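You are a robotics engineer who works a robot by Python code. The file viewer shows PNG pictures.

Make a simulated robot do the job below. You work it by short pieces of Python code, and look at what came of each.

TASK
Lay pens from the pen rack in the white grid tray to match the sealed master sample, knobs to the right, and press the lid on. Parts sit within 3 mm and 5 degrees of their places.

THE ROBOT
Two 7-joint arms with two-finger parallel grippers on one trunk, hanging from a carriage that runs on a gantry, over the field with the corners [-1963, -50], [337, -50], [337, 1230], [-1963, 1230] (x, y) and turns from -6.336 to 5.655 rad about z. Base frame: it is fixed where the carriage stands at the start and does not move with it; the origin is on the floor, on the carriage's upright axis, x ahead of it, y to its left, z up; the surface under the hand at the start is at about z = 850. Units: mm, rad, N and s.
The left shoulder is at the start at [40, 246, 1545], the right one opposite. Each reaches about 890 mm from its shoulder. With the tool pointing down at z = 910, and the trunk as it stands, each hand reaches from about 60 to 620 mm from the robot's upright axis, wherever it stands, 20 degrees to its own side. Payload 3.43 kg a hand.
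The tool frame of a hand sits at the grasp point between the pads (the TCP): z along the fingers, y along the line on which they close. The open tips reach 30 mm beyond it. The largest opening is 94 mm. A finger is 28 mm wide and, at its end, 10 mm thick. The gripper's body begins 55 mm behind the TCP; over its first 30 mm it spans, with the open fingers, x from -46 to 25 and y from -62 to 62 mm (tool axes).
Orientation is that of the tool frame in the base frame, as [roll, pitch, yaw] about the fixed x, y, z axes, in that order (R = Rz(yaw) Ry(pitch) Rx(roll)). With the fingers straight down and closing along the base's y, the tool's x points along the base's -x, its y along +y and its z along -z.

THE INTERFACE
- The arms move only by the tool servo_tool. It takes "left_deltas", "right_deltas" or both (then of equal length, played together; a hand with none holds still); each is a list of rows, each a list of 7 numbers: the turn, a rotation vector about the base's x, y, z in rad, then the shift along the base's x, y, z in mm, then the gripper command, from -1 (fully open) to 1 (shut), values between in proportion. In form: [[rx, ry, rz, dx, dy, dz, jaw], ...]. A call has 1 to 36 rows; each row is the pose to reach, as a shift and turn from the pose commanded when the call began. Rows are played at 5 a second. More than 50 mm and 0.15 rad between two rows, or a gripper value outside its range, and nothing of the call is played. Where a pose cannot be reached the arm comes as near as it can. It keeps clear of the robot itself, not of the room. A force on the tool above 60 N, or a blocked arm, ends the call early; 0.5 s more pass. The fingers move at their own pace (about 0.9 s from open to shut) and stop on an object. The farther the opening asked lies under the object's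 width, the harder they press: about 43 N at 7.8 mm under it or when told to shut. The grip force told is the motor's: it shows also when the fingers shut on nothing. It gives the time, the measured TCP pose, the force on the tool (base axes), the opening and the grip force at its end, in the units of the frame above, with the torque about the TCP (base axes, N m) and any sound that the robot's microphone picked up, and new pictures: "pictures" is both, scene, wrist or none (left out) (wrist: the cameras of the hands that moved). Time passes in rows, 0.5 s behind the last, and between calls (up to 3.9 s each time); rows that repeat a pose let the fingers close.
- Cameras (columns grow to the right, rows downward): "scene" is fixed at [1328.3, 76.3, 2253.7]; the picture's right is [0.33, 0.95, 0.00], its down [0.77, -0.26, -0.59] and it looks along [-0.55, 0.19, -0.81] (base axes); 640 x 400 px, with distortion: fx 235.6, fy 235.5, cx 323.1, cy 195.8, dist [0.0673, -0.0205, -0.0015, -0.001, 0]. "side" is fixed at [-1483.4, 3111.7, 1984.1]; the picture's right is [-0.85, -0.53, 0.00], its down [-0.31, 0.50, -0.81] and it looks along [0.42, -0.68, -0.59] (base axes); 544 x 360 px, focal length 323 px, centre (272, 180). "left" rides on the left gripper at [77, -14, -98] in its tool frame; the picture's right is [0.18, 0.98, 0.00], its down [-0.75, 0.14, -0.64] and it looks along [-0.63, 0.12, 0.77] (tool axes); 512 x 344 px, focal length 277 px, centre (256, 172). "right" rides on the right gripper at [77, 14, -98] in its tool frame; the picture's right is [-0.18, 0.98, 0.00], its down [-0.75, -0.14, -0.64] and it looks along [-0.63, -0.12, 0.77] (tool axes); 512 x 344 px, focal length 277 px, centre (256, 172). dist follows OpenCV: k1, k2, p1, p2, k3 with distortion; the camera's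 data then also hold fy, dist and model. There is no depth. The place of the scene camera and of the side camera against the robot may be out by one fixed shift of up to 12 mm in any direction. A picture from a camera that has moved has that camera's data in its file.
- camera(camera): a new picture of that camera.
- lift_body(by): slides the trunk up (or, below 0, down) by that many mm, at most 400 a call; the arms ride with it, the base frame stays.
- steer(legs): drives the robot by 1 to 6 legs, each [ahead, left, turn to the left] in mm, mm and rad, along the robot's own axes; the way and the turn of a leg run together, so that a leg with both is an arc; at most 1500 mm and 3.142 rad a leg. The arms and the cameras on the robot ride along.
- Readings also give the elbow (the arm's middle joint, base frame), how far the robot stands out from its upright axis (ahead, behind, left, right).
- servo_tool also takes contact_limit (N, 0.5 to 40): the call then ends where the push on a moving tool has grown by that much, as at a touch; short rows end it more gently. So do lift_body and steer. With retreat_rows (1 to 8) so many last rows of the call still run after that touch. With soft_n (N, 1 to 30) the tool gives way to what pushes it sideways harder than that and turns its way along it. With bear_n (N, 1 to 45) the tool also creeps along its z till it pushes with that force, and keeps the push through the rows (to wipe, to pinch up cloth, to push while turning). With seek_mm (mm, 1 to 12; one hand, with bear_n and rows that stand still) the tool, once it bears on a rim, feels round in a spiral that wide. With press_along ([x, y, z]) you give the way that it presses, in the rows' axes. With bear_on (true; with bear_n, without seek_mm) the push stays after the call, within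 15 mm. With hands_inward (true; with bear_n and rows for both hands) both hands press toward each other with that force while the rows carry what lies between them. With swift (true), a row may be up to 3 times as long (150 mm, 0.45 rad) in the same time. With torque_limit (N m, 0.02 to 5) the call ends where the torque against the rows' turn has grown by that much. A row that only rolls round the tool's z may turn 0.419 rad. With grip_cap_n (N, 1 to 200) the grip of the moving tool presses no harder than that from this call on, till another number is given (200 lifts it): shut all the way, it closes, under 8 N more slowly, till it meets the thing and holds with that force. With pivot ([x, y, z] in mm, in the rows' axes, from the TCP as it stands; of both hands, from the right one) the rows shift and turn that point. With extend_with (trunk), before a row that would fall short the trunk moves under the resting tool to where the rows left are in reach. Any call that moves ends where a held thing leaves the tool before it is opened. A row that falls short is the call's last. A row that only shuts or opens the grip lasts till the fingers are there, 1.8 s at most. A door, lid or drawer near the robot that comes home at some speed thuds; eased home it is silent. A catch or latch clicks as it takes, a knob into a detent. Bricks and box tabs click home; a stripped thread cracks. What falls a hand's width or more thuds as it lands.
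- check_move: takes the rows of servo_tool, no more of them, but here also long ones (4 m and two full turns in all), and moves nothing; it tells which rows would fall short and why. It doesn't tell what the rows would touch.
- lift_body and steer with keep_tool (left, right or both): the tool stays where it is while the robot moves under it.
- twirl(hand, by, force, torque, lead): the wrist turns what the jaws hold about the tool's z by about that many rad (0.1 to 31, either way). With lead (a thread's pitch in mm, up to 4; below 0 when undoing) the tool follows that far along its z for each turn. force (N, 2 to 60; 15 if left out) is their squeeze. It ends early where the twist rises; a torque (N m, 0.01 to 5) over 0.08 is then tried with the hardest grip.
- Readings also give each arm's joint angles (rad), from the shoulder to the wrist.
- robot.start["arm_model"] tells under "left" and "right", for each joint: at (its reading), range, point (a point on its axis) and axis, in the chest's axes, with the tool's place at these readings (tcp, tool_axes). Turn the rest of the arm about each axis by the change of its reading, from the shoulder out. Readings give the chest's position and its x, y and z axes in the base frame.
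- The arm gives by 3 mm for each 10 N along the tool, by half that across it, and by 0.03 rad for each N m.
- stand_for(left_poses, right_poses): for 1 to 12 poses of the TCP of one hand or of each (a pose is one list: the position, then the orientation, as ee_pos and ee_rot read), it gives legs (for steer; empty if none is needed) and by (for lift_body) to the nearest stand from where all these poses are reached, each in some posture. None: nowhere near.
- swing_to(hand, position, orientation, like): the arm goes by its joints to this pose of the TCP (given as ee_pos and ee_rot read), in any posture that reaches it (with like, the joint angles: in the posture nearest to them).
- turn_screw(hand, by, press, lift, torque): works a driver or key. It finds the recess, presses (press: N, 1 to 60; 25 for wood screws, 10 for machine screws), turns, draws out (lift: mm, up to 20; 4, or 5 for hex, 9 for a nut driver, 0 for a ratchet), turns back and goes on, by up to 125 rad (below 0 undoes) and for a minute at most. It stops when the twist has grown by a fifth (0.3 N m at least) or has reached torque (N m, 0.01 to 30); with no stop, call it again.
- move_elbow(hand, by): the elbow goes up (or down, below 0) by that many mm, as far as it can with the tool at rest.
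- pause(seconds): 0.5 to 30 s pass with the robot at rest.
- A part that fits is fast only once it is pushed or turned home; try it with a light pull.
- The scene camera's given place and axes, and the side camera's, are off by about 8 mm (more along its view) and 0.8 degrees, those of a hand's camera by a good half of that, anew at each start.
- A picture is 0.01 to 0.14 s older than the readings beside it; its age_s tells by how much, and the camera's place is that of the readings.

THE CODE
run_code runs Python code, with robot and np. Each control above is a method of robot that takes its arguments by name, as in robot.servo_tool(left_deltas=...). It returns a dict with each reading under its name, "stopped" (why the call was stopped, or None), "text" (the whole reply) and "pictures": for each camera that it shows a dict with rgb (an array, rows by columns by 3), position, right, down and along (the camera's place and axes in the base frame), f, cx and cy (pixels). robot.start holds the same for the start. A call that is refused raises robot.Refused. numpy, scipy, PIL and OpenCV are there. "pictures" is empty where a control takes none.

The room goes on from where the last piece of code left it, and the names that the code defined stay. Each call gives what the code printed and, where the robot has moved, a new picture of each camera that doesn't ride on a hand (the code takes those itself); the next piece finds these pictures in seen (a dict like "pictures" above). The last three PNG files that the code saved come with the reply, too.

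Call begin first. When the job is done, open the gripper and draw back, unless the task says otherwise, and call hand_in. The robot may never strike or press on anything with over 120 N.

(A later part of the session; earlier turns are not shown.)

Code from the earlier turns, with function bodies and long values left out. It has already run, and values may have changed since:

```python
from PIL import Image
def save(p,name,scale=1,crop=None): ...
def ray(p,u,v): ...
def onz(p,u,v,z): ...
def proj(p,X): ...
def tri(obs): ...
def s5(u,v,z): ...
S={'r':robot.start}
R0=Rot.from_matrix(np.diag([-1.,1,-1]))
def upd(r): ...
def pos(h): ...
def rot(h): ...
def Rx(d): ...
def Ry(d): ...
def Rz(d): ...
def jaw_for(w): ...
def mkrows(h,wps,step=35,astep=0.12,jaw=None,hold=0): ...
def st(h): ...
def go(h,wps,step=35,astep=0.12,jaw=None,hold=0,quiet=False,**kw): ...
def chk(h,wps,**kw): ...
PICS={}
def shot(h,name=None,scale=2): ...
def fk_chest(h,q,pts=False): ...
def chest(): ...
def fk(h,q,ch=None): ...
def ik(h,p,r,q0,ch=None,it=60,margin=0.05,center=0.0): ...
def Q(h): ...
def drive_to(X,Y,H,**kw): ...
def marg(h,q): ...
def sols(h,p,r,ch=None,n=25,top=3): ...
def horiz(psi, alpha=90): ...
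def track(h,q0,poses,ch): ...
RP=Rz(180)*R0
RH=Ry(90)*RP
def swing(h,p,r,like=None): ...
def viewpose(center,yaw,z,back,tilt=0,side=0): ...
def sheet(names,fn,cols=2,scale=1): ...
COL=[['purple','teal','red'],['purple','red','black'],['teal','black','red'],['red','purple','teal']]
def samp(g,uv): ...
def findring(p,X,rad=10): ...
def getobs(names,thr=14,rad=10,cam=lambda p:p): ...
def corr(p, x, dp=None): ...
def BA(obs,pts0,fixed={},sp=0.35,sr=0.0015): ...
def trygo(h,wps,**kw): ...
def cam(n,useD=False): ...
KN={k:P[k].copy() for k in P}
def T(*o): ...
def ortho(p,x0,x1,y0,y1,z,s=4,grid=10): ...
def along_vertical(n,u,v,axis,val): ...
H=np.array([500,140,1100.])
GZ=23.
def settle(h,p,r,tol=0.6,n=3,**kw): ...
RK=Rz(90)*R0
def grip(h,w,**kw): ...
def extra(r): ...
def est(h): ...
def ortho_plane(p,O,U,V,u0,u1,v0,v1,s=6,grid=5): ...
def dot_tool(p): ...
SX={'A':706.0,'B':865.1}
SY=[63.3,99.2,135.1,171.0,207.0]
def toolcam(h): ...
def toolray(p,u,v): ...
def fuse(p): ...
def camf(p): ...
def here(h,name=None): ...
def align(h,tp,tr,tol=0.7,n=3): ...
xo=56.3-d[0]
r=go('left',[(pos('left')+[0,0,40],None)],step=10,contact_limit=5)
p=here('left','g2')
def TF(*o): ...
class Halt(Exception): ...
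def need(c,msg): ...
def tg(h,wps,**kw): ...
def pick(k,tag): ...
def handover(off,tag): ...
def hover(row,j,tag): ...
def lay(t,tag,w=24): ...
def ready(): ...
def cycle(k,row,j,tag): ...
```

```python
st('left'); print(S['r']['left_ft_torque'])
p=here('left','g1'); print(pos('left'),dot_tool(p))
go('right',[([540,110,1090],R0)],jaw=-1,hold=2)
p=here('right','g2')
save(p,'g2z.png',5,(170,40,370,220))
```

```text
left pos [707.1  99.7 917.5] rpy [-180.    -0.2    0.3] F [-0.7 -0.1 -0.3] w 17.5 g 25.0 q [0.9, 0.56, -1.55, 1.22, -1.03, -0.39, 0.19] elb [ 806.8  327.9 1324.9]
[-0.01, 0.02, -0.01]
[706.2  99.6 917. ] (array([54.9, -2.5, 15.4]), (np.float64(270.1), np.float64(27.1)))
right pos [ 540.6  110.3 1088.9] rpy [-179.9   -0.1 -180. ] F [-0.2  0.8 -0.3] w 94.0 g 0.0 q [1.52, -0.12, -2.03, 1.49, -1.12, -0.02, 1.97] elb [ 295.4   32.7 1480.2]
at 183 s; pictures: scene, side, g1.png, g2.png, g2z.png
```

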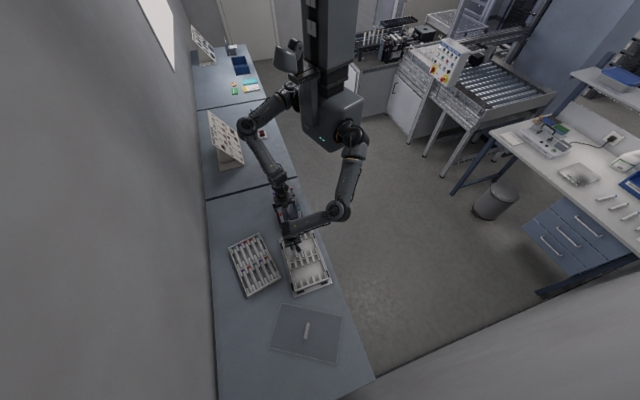

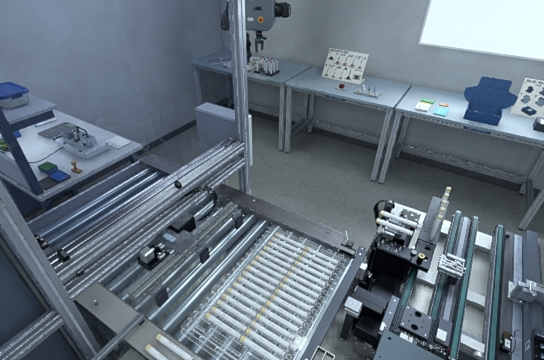

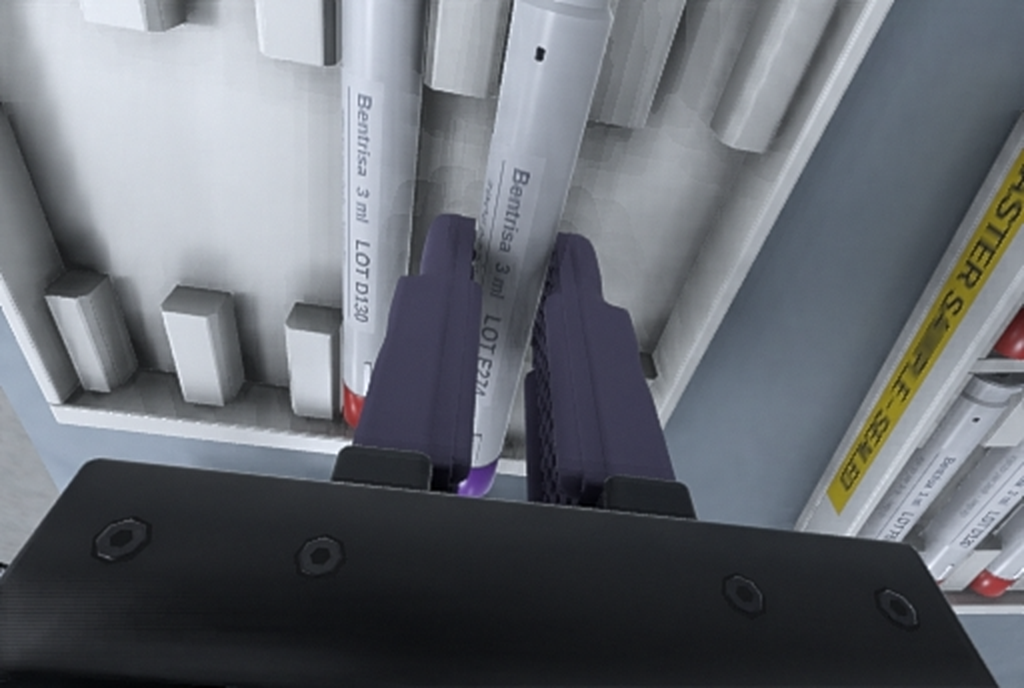

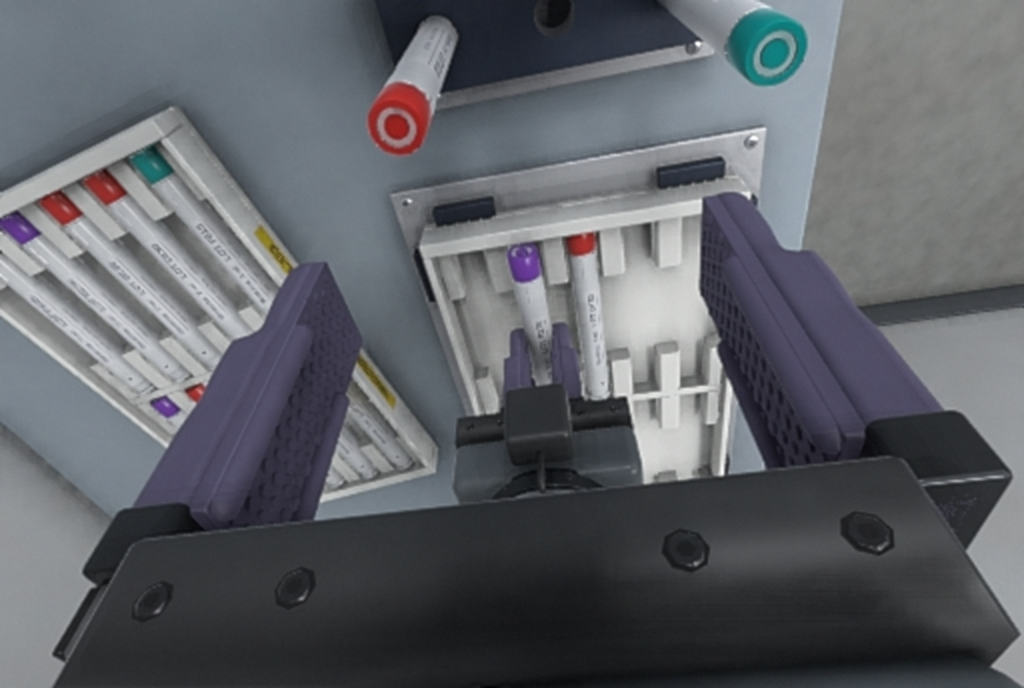

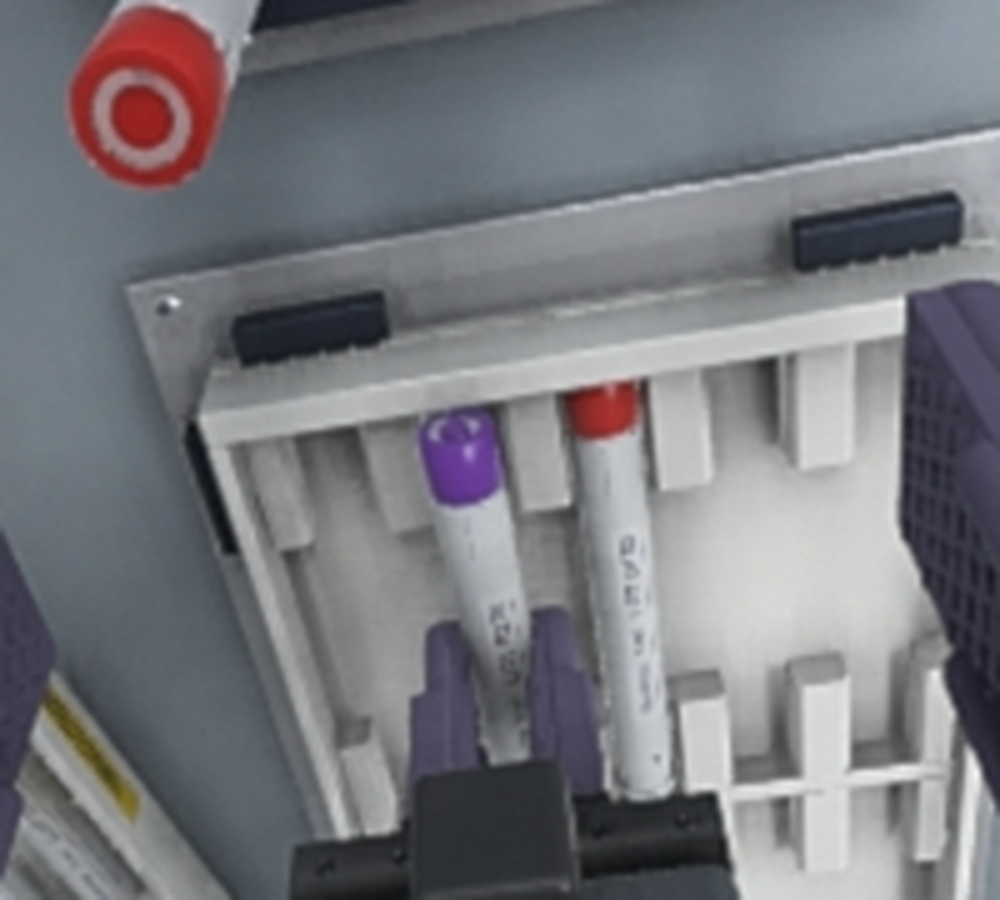

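```python
DOT=57.6
def hover(row,j,tag):
    sl=np.array([SX[row],SY[j],897.])
    r=tg('left',[([670,140,1090],Ry(45)*RP),([max(706,sl[0]-60),(138+sl[1])/2,1030],RP),(sl+[0,0,32],RP)],hold=2); need(not r['stopped'],'stop on carry')
    p=here('left',tag+'_hov'); d,uv=dot_tool(p); print('  dot',d,uv); need(50<d[0]<61 and abs(d[1])<7,'dot not found')
    return sl+[DOT-d[0],0,0]
def lower(t,tag):
    s=1 if t[0]<785 else -1
    b=np.array([2.0*s,0,0])
    align('left',t+b+[0,0,26],RP,tol=1.2,n=1)
    r=tg('left',[(t+b+[0,0,16],RP)],step=4,contact_limit=3); need(not r['stopped'],'touch at the rim')
    align('left',t+[0,0,16],RP,tol=0.8,n=2)
    r=go('left',[(np.r_[t[:2],t[2]+4],RP),(t+[0,0,-4],RP)],step=2,hold=1,contact_limit=3,quiet=True)
    p=here('left',tag+'_down'); print('  down at',pos('left')-t,'F',S['r']['left_ft_force'],dot_tool(p))
    need(pos('left')[2]<899.5,'not down')
def release(t,tag,w=24):
    r=grip('left',w); extra(r)
    p=here('left',tag+'_open'); print('  open',dot_tool(p))
    r=tg('left',[(pos('left')+[0,0,40],None)],step=10,contact_limit=5); need(not r['stopped'],'touch on the way up')
    tg('left',[([t[0]+35,t[1],985],Ry(-12)*RP)],hold=2,jaw=jaw_for(70))
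    p=here('left',tag+'_done')
    sheet([tag+'_lab',tag+'_down',tag+'_open',tag+'_done'],'sheet_'+tag+'.png')
    im=ortho(camf(p),t[0]-90,t[0]+90,t[1]-30,t[1]+30,874,5); save(im,'ortho_'+tag+'.png')
def cycle(k,row,j,tag):
    global t
    print('==',tag,COL[k[0]][k[1]],k,row,j)
    ready(); off=pick(k,tag); handover(off,tag); t=hover(row,j,tag); lower(t,tag); release(t,tag)
go('right',[([450,135,1100],R0)],quiet=True)
t=np.array([SX['A']+DOT-54.9,SY[1],897.])
lower(t,'p2'); release(t,'p2')
```

```text
align left err [-0.1 -1.4 -1.9] deg 0.37 tries 1
  align left err [0.5 0.2 0.4] deg 0.27 tries 1
STOPPED: stopped in row 12 (left hand): the force on the tool changed by as much as was asked; the commanded pose now lies on the row's line, as far along as the tool got
  down at [-0.5  0.7 -2.8] F [-0.1, 0.3, 1.1] (array([54.9, -2.5, 15.4]), (np.float64(270.1), np.float64(27.0)))
left grip w 24.5 g 0.1 F [-0.7, 0.8, 0.1] pos [707.2  99.3 893.7]
  open (array([55. , -2.4, 15.4]), (np.float64(270.4), np.float64(26.7)))
at 194 s; pictures: scene, side, p2_done.png, sheet_p2.png, ortho_p2.png
```

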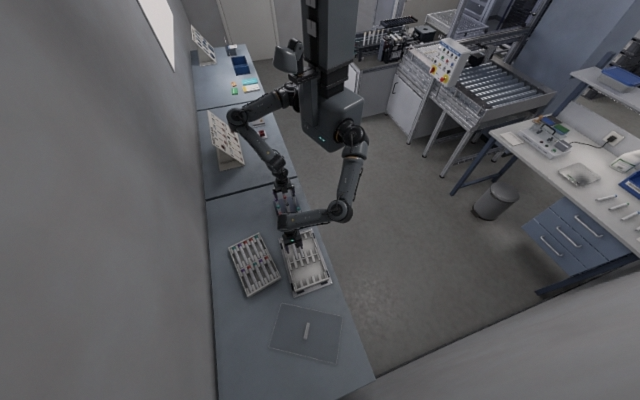

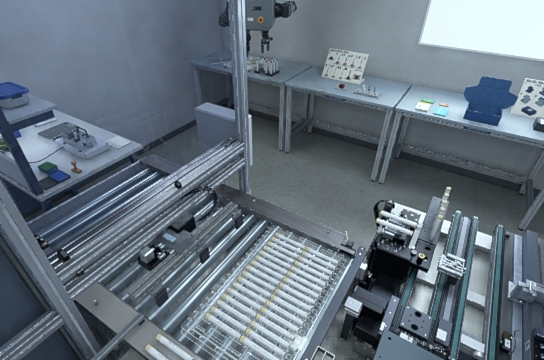

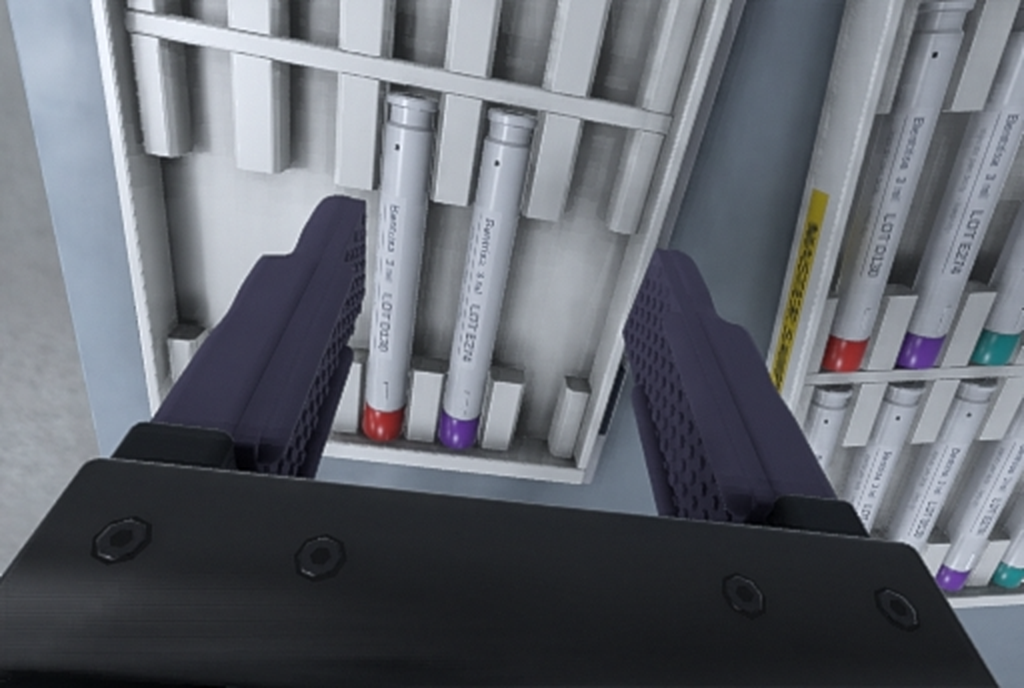

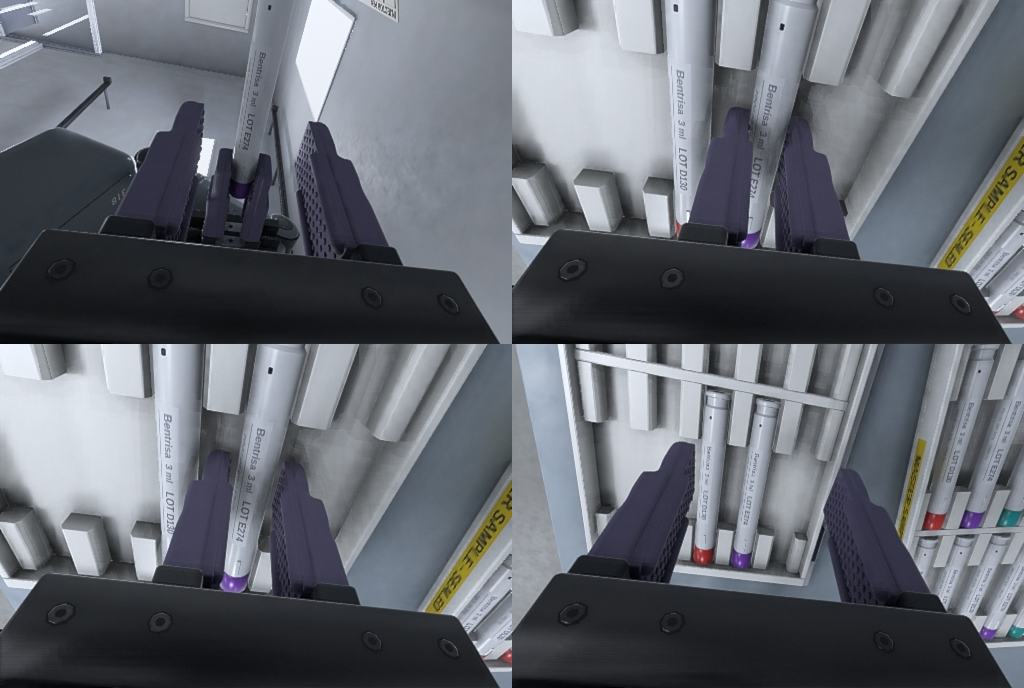

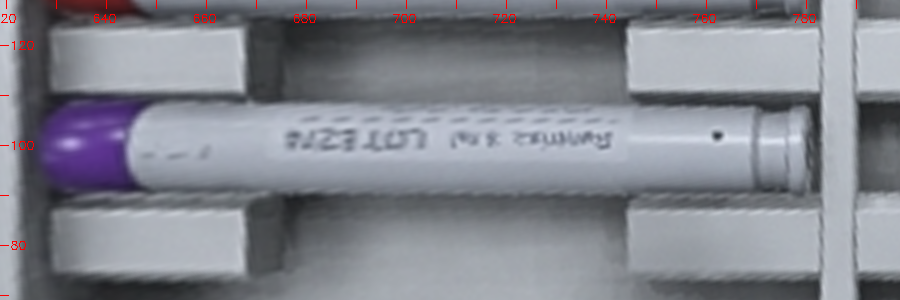

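```python
cycle((3,0),'A',3,'p3')
```

```text
== p3 red (3, 0) A 3
  align right err [-0.2 -0.5 -0.2] deg 0.23 tries 1
  knob seen at [ 514.4   77.3 1002. ] off [ 0.7 -0.3  0. ] score 50
right grip w 18.0 g 17.2 F [-0.3, 0.4, -0.3] pos [ 513.5   77.6 1003.1]
  pen centre [ 502.5  140.3 1101. ]
  align left err [-1.1 -0.9  0.3] deg 0.19 tries 0
left grip w 17.4 g 23.9 F [1.2, -0.6, 0.9] pos [ 524.7  139.3 1101.4]
right grip w 43.9 g 0.2 F [-0.4, 0.6, 0.0] pos [ 503.2  140.2 1174.2]
  dot [55.5 -2.6 15.4] (np.float64(270.2), np.float64(25.2))
  align left err [ 0.5 -0.5 -0.5] deg 0.25 tries 1
  align left err [ 0.1  0.5 -0.6] deg 0.57 tries 2
STOPPED: stopped in row 11 (left hand): the force on the tool changed by as much as was asked; the commanded pose now lies on the row's line, as far along as the tool got
  down at [-0.5 -0.2 -1.5] F [-0.2, -0.7, 0.6] (array([55.5, -2.6, 15.4]), (np.float64(270.2), np.float64(25.2)))
left grip w 24.4 g 0.0 F [0.8, 0.6, 0.0] pos [708.5 171.3 895.2]
  open (array([55.5, -2.6, 15.4]), (np.float64(270.3), np.float64(25.1)))
at 234 s; pictures: scene, side, p3_done.png, sheet_p3.png, ortho_p3.png
```

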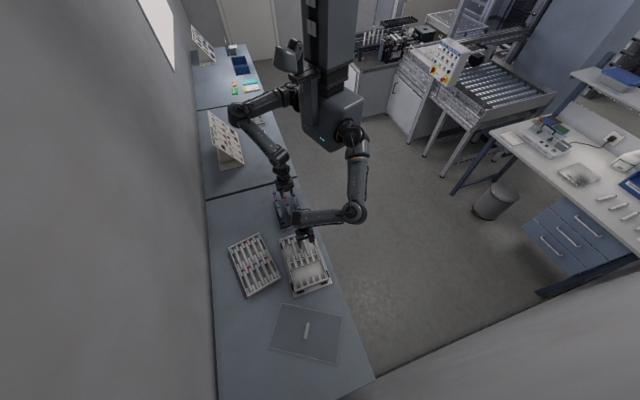

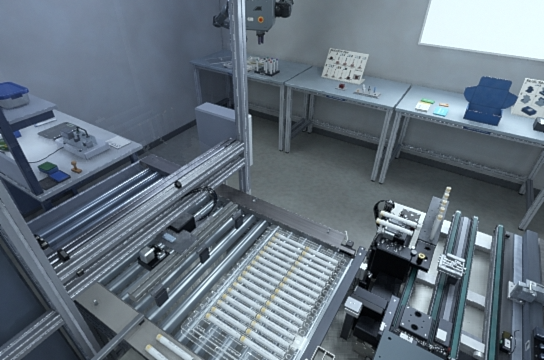

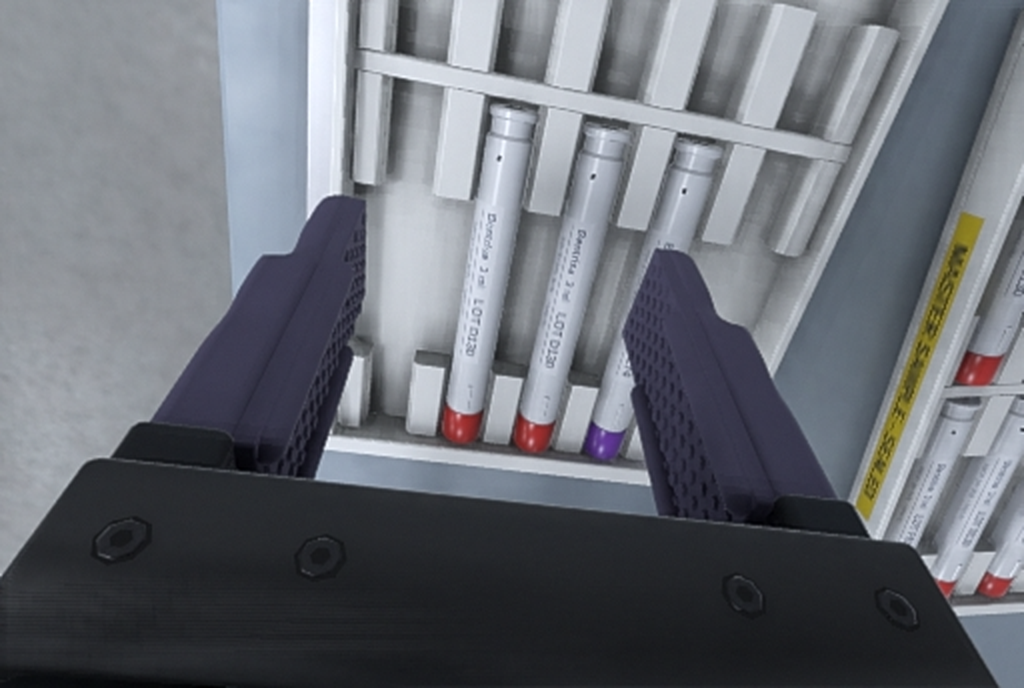

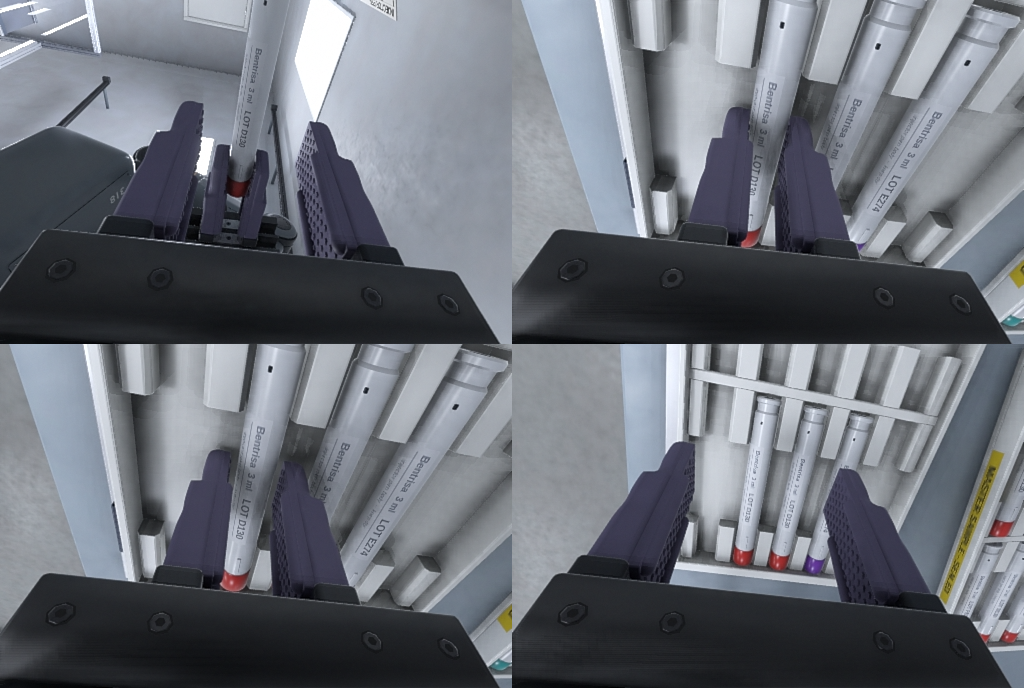

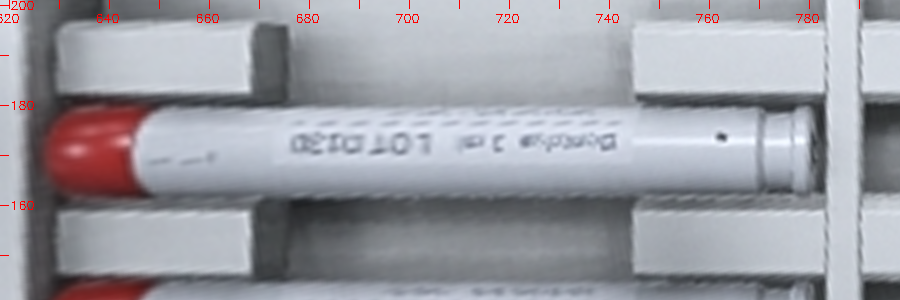

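```python
def cycle(k,row,j,tag):
    global t
    print('==',tag,COL[k[0]][k[1]],k,row,j)
    ready(); off=pick(k,tag); handover(off,tag); t=hover(row,j,tag); lower(t,tag); release(t,tag,w=21.3 if j in(0,4) else 24)
cycle((3,2),'A',4,'p4')
```

```text
== p4 teal (3, 2) A 4
  align right err [ 0.6 -1.6  0.6] deg 0.29 tries 1
  knob seen at [ 514.4  193.5 1002. ] off [0.8 0.1 0. ] score 44
right grip w 17.8 g 18.7 F [-0.4, 0.1, -0.1] pos [ 513.5  192.9 1000.9]
  pen centre [ 501.6  140.2 1101.9]
  align left err [-0.6  0.5  1.6] deg 0.51 tries 1
left grip w 17.1 g 24.9 F [0.3, -1.2, 0.5] pos [ 523.5  139.9 1103.8]
right grip w 43.9 g 0.1 F [-0.7, -0.1, -0.1] pos [ 501.6  140.7 1174.5]
  dot [57.2 -2.7 15.4] (np.float64(271.1), np.float64(19.7))
  align left err [ 0.5 -0.3  0.8] deg 0.30 tries 1
  align left err [ 0.1 -0.4 -0.6] deg 0.49 tries 2
STOPPED: stopped in row 10 (left hand): the force on the tool changed by as much as was asked; the commanded pose now lies on the row's line, as far along as the tool got
  down at [ 0.2 -0.4 -0.9] F [0.1, -0.5, -0.2] (array([57.2, -2.7, 15.4]), (np.float64(271.0), np.float64(19.7)))
left grip w 26.4 g 0.2 F [0.5, -0.4, 0.9] pos [706.3 206.4 896. ]
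  open (array([57.1, -3.8, 15.4]), (np.float64(267.9), np.float64(19.4)))
at 275 s; pictures: scene, side, p4_done.png, sheet_p4.png, ortho_p4.png
```

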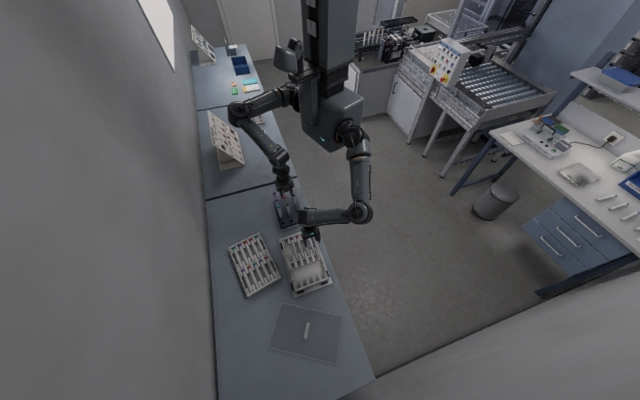

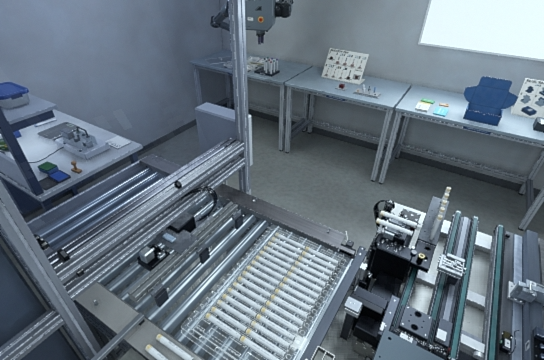

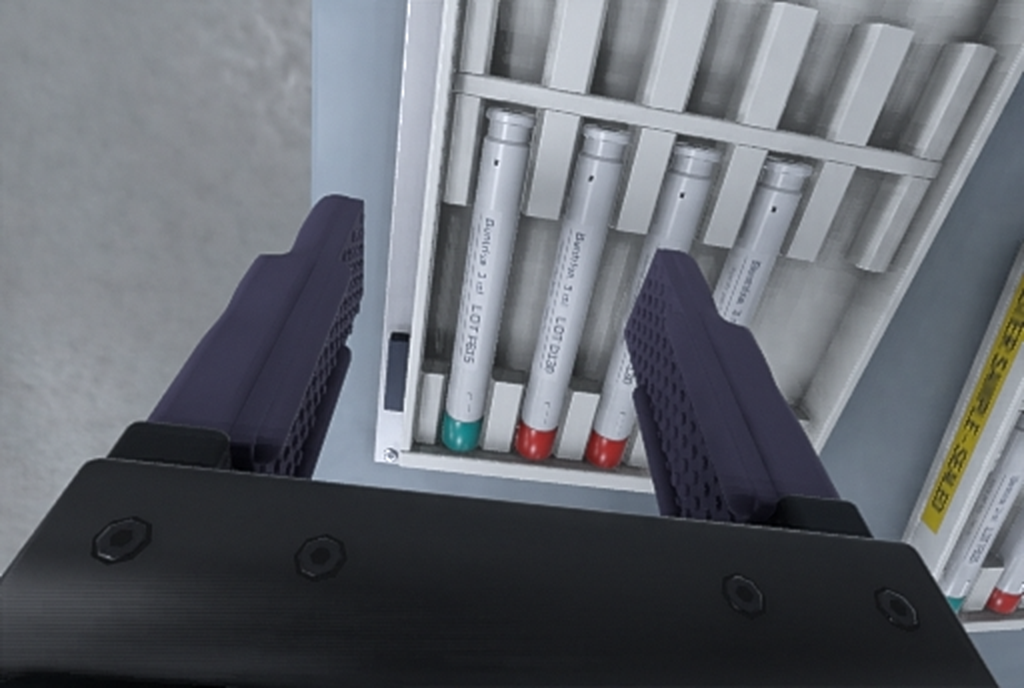

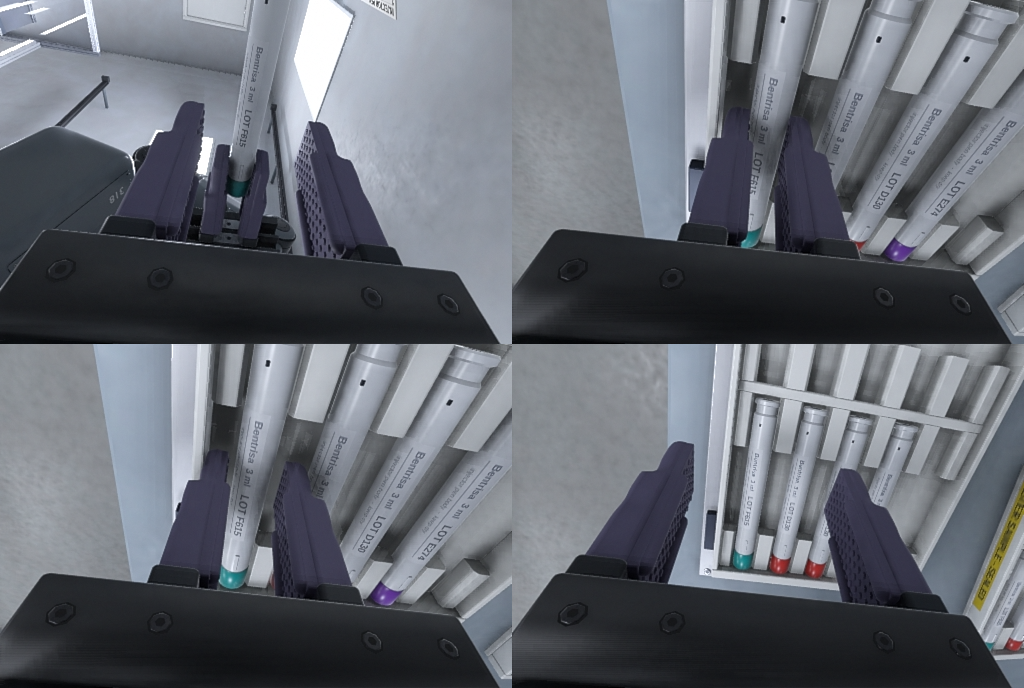

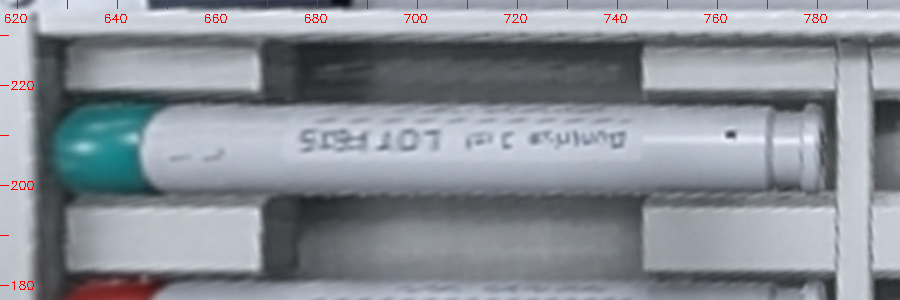

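```python
def cycle(k,row,j,tag):
    global t
    print('==',tag,COL[k[0]][k[1]],k,row,j)
    ready(); off=pick(k,tag); handover(off,tag); t=hover(row,j,tag); lower(t,tag); release(t,tag,w=23.2 if j in(0,4) else 24)
cycle((2,0),'A',0,'p5')
```

```text
== p5 teal (2, 0) A 0
  align right err [ 0.7 -0.  -1.1] deg 0.35 tries 1
  knob seen at [ 455.5   78.1 1002. ] off [-0.3  0.5  0. ] score 50
right grip w 17.9 g 16.9 F [0.6, -0.2, -0.2] pos [ 455.3   78.8 1002.1]
  pen centre [ 498.5  139.5 1099.9]
  align left err [-0.1 -0.5 -0. ] deg 0.44 tries 1
left grip w 17.6 g 23.9 F [-0.2, -0.8, -0.6] pos [ 521.4  138.1 1101.3]
right grip w 43.8 g 0.1 F [0.1, -0.7, -0.2] pos [ 499.1  139.1 1173.5]
  dot [57.3 -2.6 15.4] (np.float64(271.4), np.float64(19.4))
  align left err [-0.2 -1.3 -0.7] deg 0.36 tries 1
  align left err [ 0.6 -1.3  1. ] deg 0.26 tries 2
STOPPED: stopped in row 11 (left hand): the force on the tool changed by as much as was asked; the commanded pose now lies on the row's line, as far along as the tool got
  down at [ 0.2  0.8 -1.1] F [0.2, 0.1, 1.0] (array([57.3, -2.6, 15.4]), (np.float64(271.4), np.float64(19.4)))
left grip w 23.4 g 0.0 F [-0.1, 0.7, 0.1] pos [706.5  65.2 894.9]
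  open (array([57.3, -0.5, 15.4]), (np.float64(277.5), np.float64(20.6)))
at 318 s; pictures: scene, side, p5_done.png, sheet_p5.png, ortho_p5.png
```

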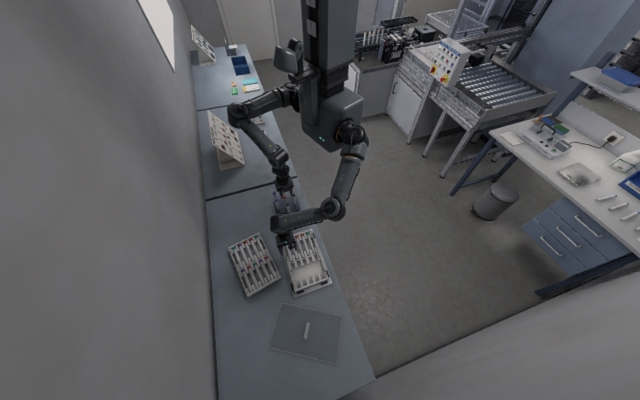

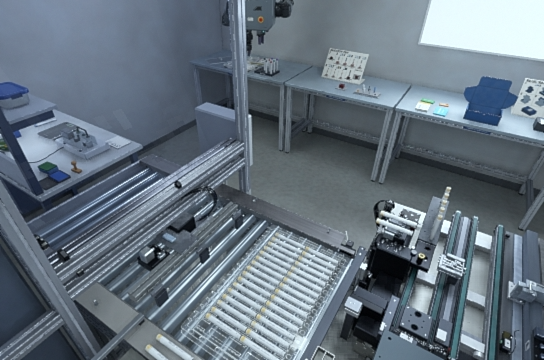

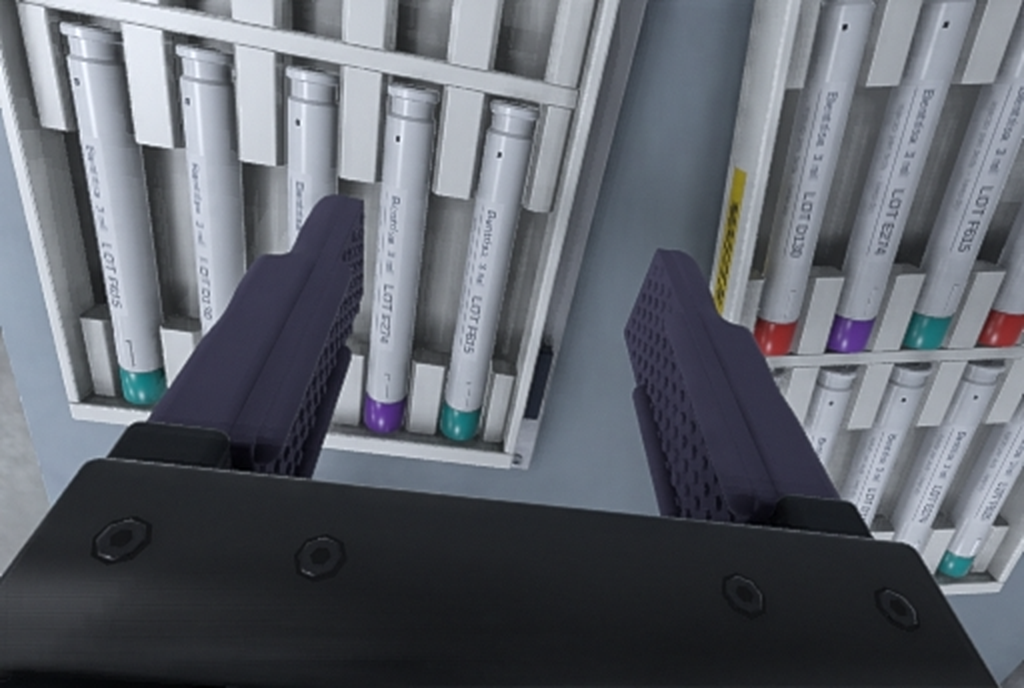

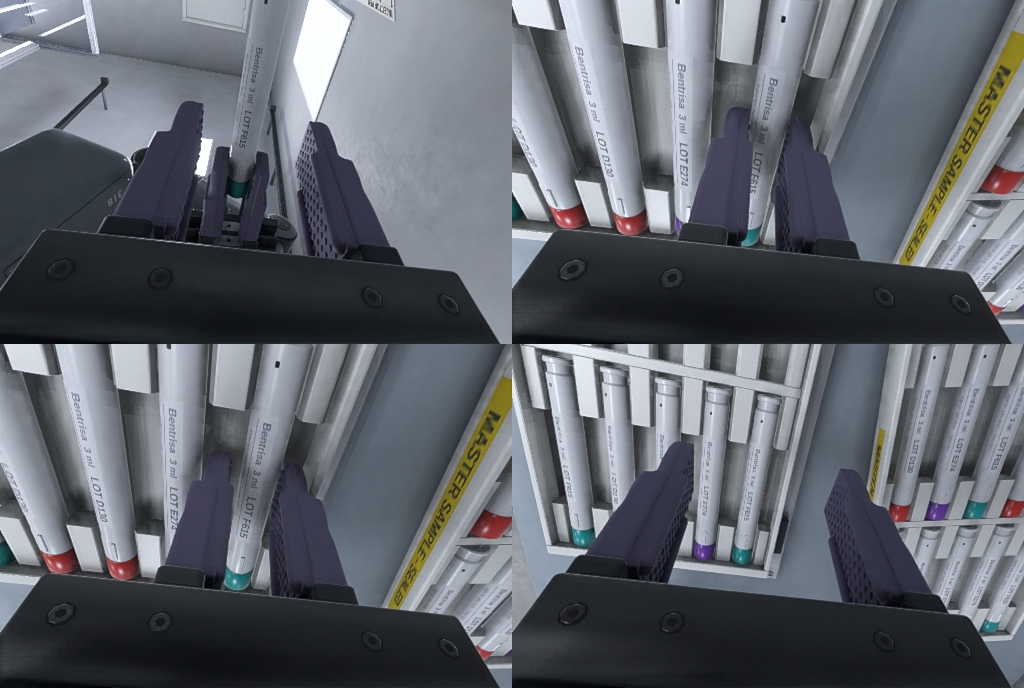

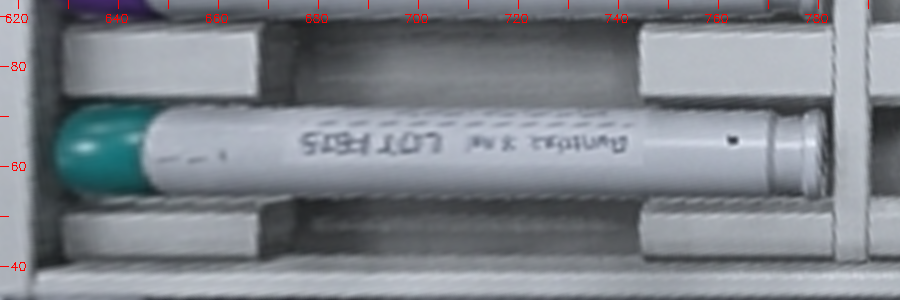

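```python
cycle((0,1),'B',2,'p6')
```

```text
== p6 teal (0, 1) B 2
  align right err [-0.1 -0.7 -0.3] deg 0.19 tries 0
  knob seen at [ 340.9  135.6 1002. ] off [1.  0.3 0. ] score 47
right grip w 17.8 g 16.7 F [-0.3, -0.2, 0.0] pos [ 339.8  135.9 1000.9]
  pen centre [ 497.1  140.6 1102.4]
  align left err [-1.4 -0.1 -0.7] deg 0.40 tries 1
left grip w 17.7 g 23.7 F [0.0, 1.1, 0.1] pos [ 519.   141.  1101.1]
right grip w 44.2 g 0.1 F [0.3, -0.4, 1.5] pos [ 498.9  142.3 1174.2]
  dot [54.6 -2.5 15.4] (np.float64(269.9), np.float64(28.2))
  align left err [ 0.1  1.1 -0.3] deg 0.13 tries 1
  align left err [ 0.2 -0.6 -0.4] deg 0.39 tries 2
STOPPED: stopped in row 11 (left hand): the force on the tool changed by as much as was asked; the commanded pose now lies on the row's line, as far along as the tool got
  down at [-0.8  0.2 -1.5] F [0.4, 0.1, 1.1] (array([54.6, -2.5, 15.4]), (np.float64(270.0), np.float64(28.1)))
left grip w 23.5 g 0.0 F [-0.4, 0.4, -0.4] pos [867.2 134.6 895.3]
  open (array([54.9, -2.8, 15.4]), (np.float64(269.4), np.float64(27.0)))
at 359 s; pictures: scene, side, p6_done.png, sheet_p6.png, ortho_p6.png
```

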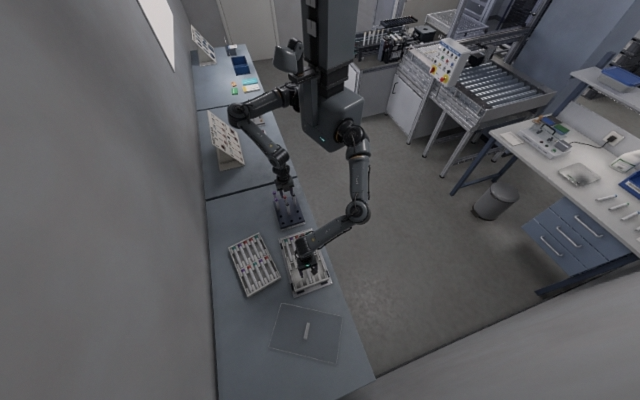

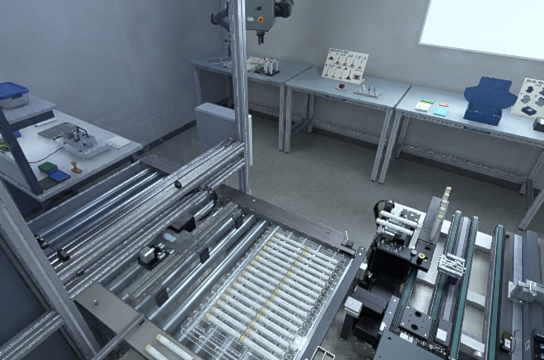

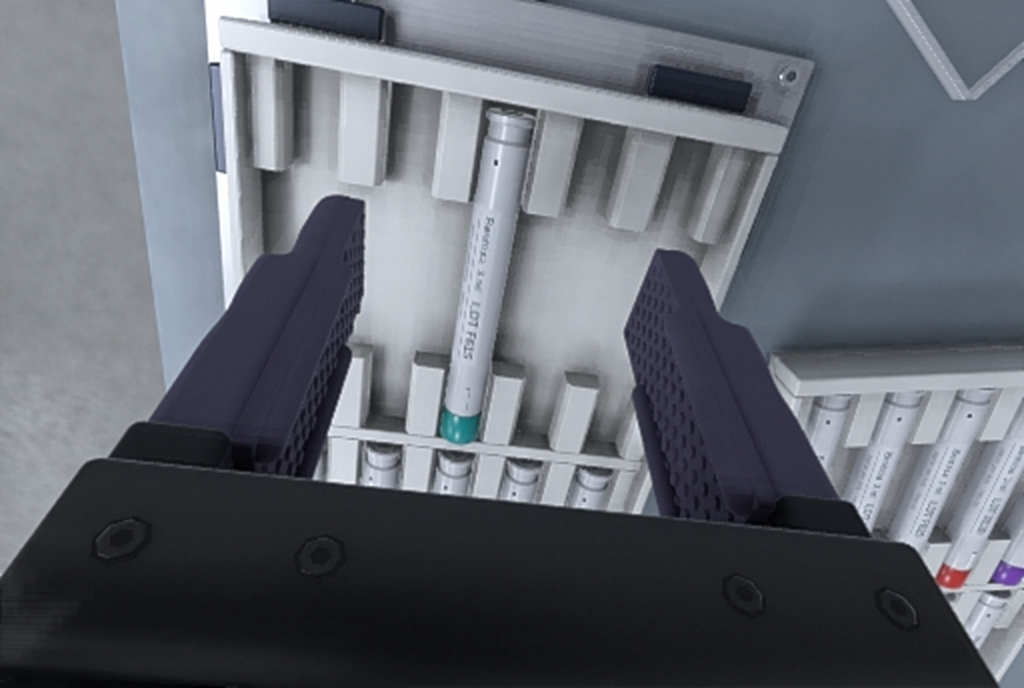

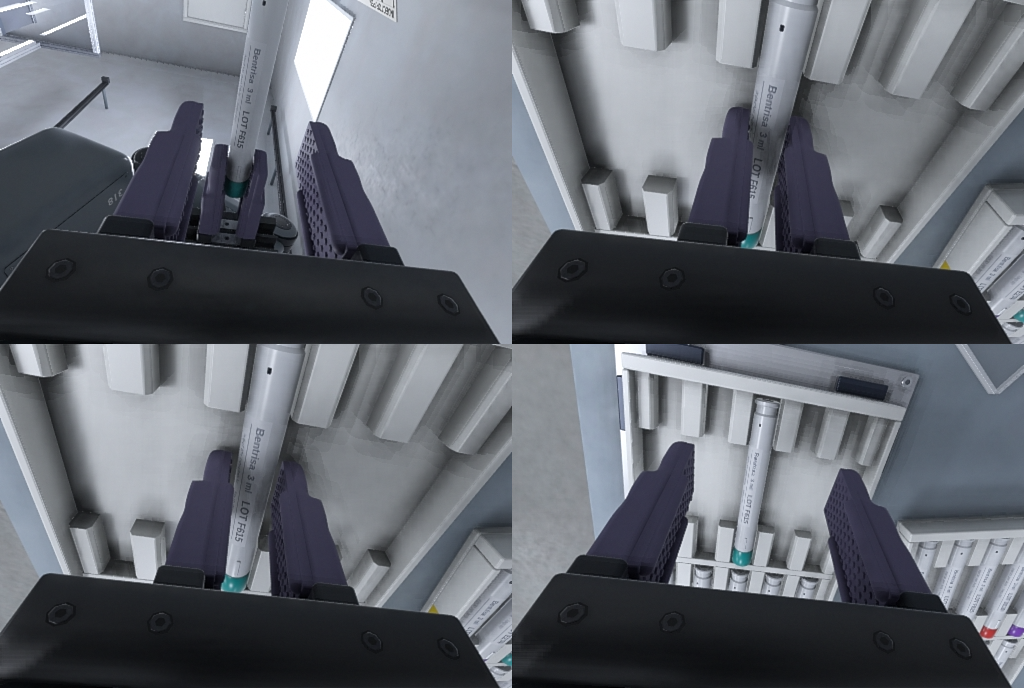

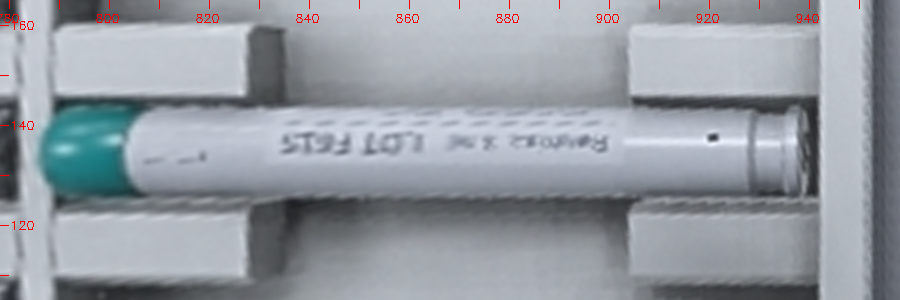

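```python
cycle((1,1),'B',1,'p7')
cycle((1,0),'B',3,'p8')
Image.open('sheet_p7.png').copy().save('s7.png'); Image.open('sheet_p8.png').copy().save('s8.png'); save(PICS['p8_done'],'s8d.png',2)
```

```text
== p7 red (1, 1) B 1
  align right err [ 1.  -0.8  0.3] deg 0.51 tries 1
  knob seen at [ 398.8  136.  1002. ] off [1.  0.6 0. ] score 33
right grip w 17.8 g 19.1 F [-0.4, -0.6, -0.1] pos [ 396.7  135.3 1001.8]
  pen centre [ 498.9  140.7 1100.3]
  align left err [-0.4  1.3 -0.1] deg 0.37 tries 1
left grip w 17.4 g 24.1 F [-0.1, -2.3, -0.3] pos [ 522.2  141.  1100.2]
right grip w 43.9 g 0.0 F [0.6, 0.9, 0.4] pos [ 498.7  139.3 1172.6]
  dot [55.4 -2.7 15.4] (np.float64(270.0), np.float64(25.4))
  align left err [-0.6  1.1  0.3] deg 0.20 tries 1
  align left err [ 0.9  0.2 -0.1] deg 0.43 tries 2
STOPPED: stopped in row 11 (left hand): the force on the tool changed by as much as was asked; the commanded pose now lies on the row's line, as far along as the tool got
  down at [-0.1 -0.  -1.7] F [-0.1, -0.7, 0.5] (array([55.4, -2.7, 15.4]), (np.float64(269.9), np.float64(25.5)))
left grip w 24.6 g 0.0 F [0.7, 0.1, -0.1] pos [867.3  99.  895.4]
  open (array([55.4, -2.9, 15.4]), (np.float64(269.3), np.float64(25.2)))
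== p8 purple (1, 0) B 3
  align right err [ 0.9  0.7 -0. ] deg 0.23 tries 1
  knob seen at [ 397.9   78.2 1002. ] off [0.1 0.7 0. ] score 23
right grip w 17.8 g 17.0 F [-0.4, -0.1, 0.2] pos [ 397.7   78.9 1004.4]
  pen centre [ 498.4  140.4 1099.2]
  align left err [-0.9  0.1  0.5] deg 0.43 tries 1
left grip w 17.4 g 24.7 F [-0.1, -1.1, 0.4] pos [ 520.3  140.2 1100.2]
right grip w 43.6 g 0.1 F [0.2, 0.7, 0.0] pos [ 500.1  140.1 1174.2]
  dot [55.9 -2.5 15.4] (np.float64(270.7), np.float64(24.1))
  align left err [ 1.3 -0.5 -1.3] deg 0.20 tries 1
  align left err [1.  0.  1.3] deg 0.24 tries 2
STOPPED: stopped in row 12 (left hand): the force on the tool changed by as much as was asked; the commanded pose now lies on the row's line, as far along as the tool got
  down at [-0.3  0.9 -2.5] F [0.0, -0.3, -0.3] (array([55.9, -2.5, 15.4]), (np.float64(270.7), np.float64(24.1)))
left grip w 26.4 g 0.1 F [0.0, 0.6, 0.0] pos [867.3 171.7 894.3]
  open (array([55.8, -2.5, 15.4]), (np.float64(270.6), np.float64(24.3)))
at 444 s; pictures: scene, side, s7.png, s8.png, s8d.png
```

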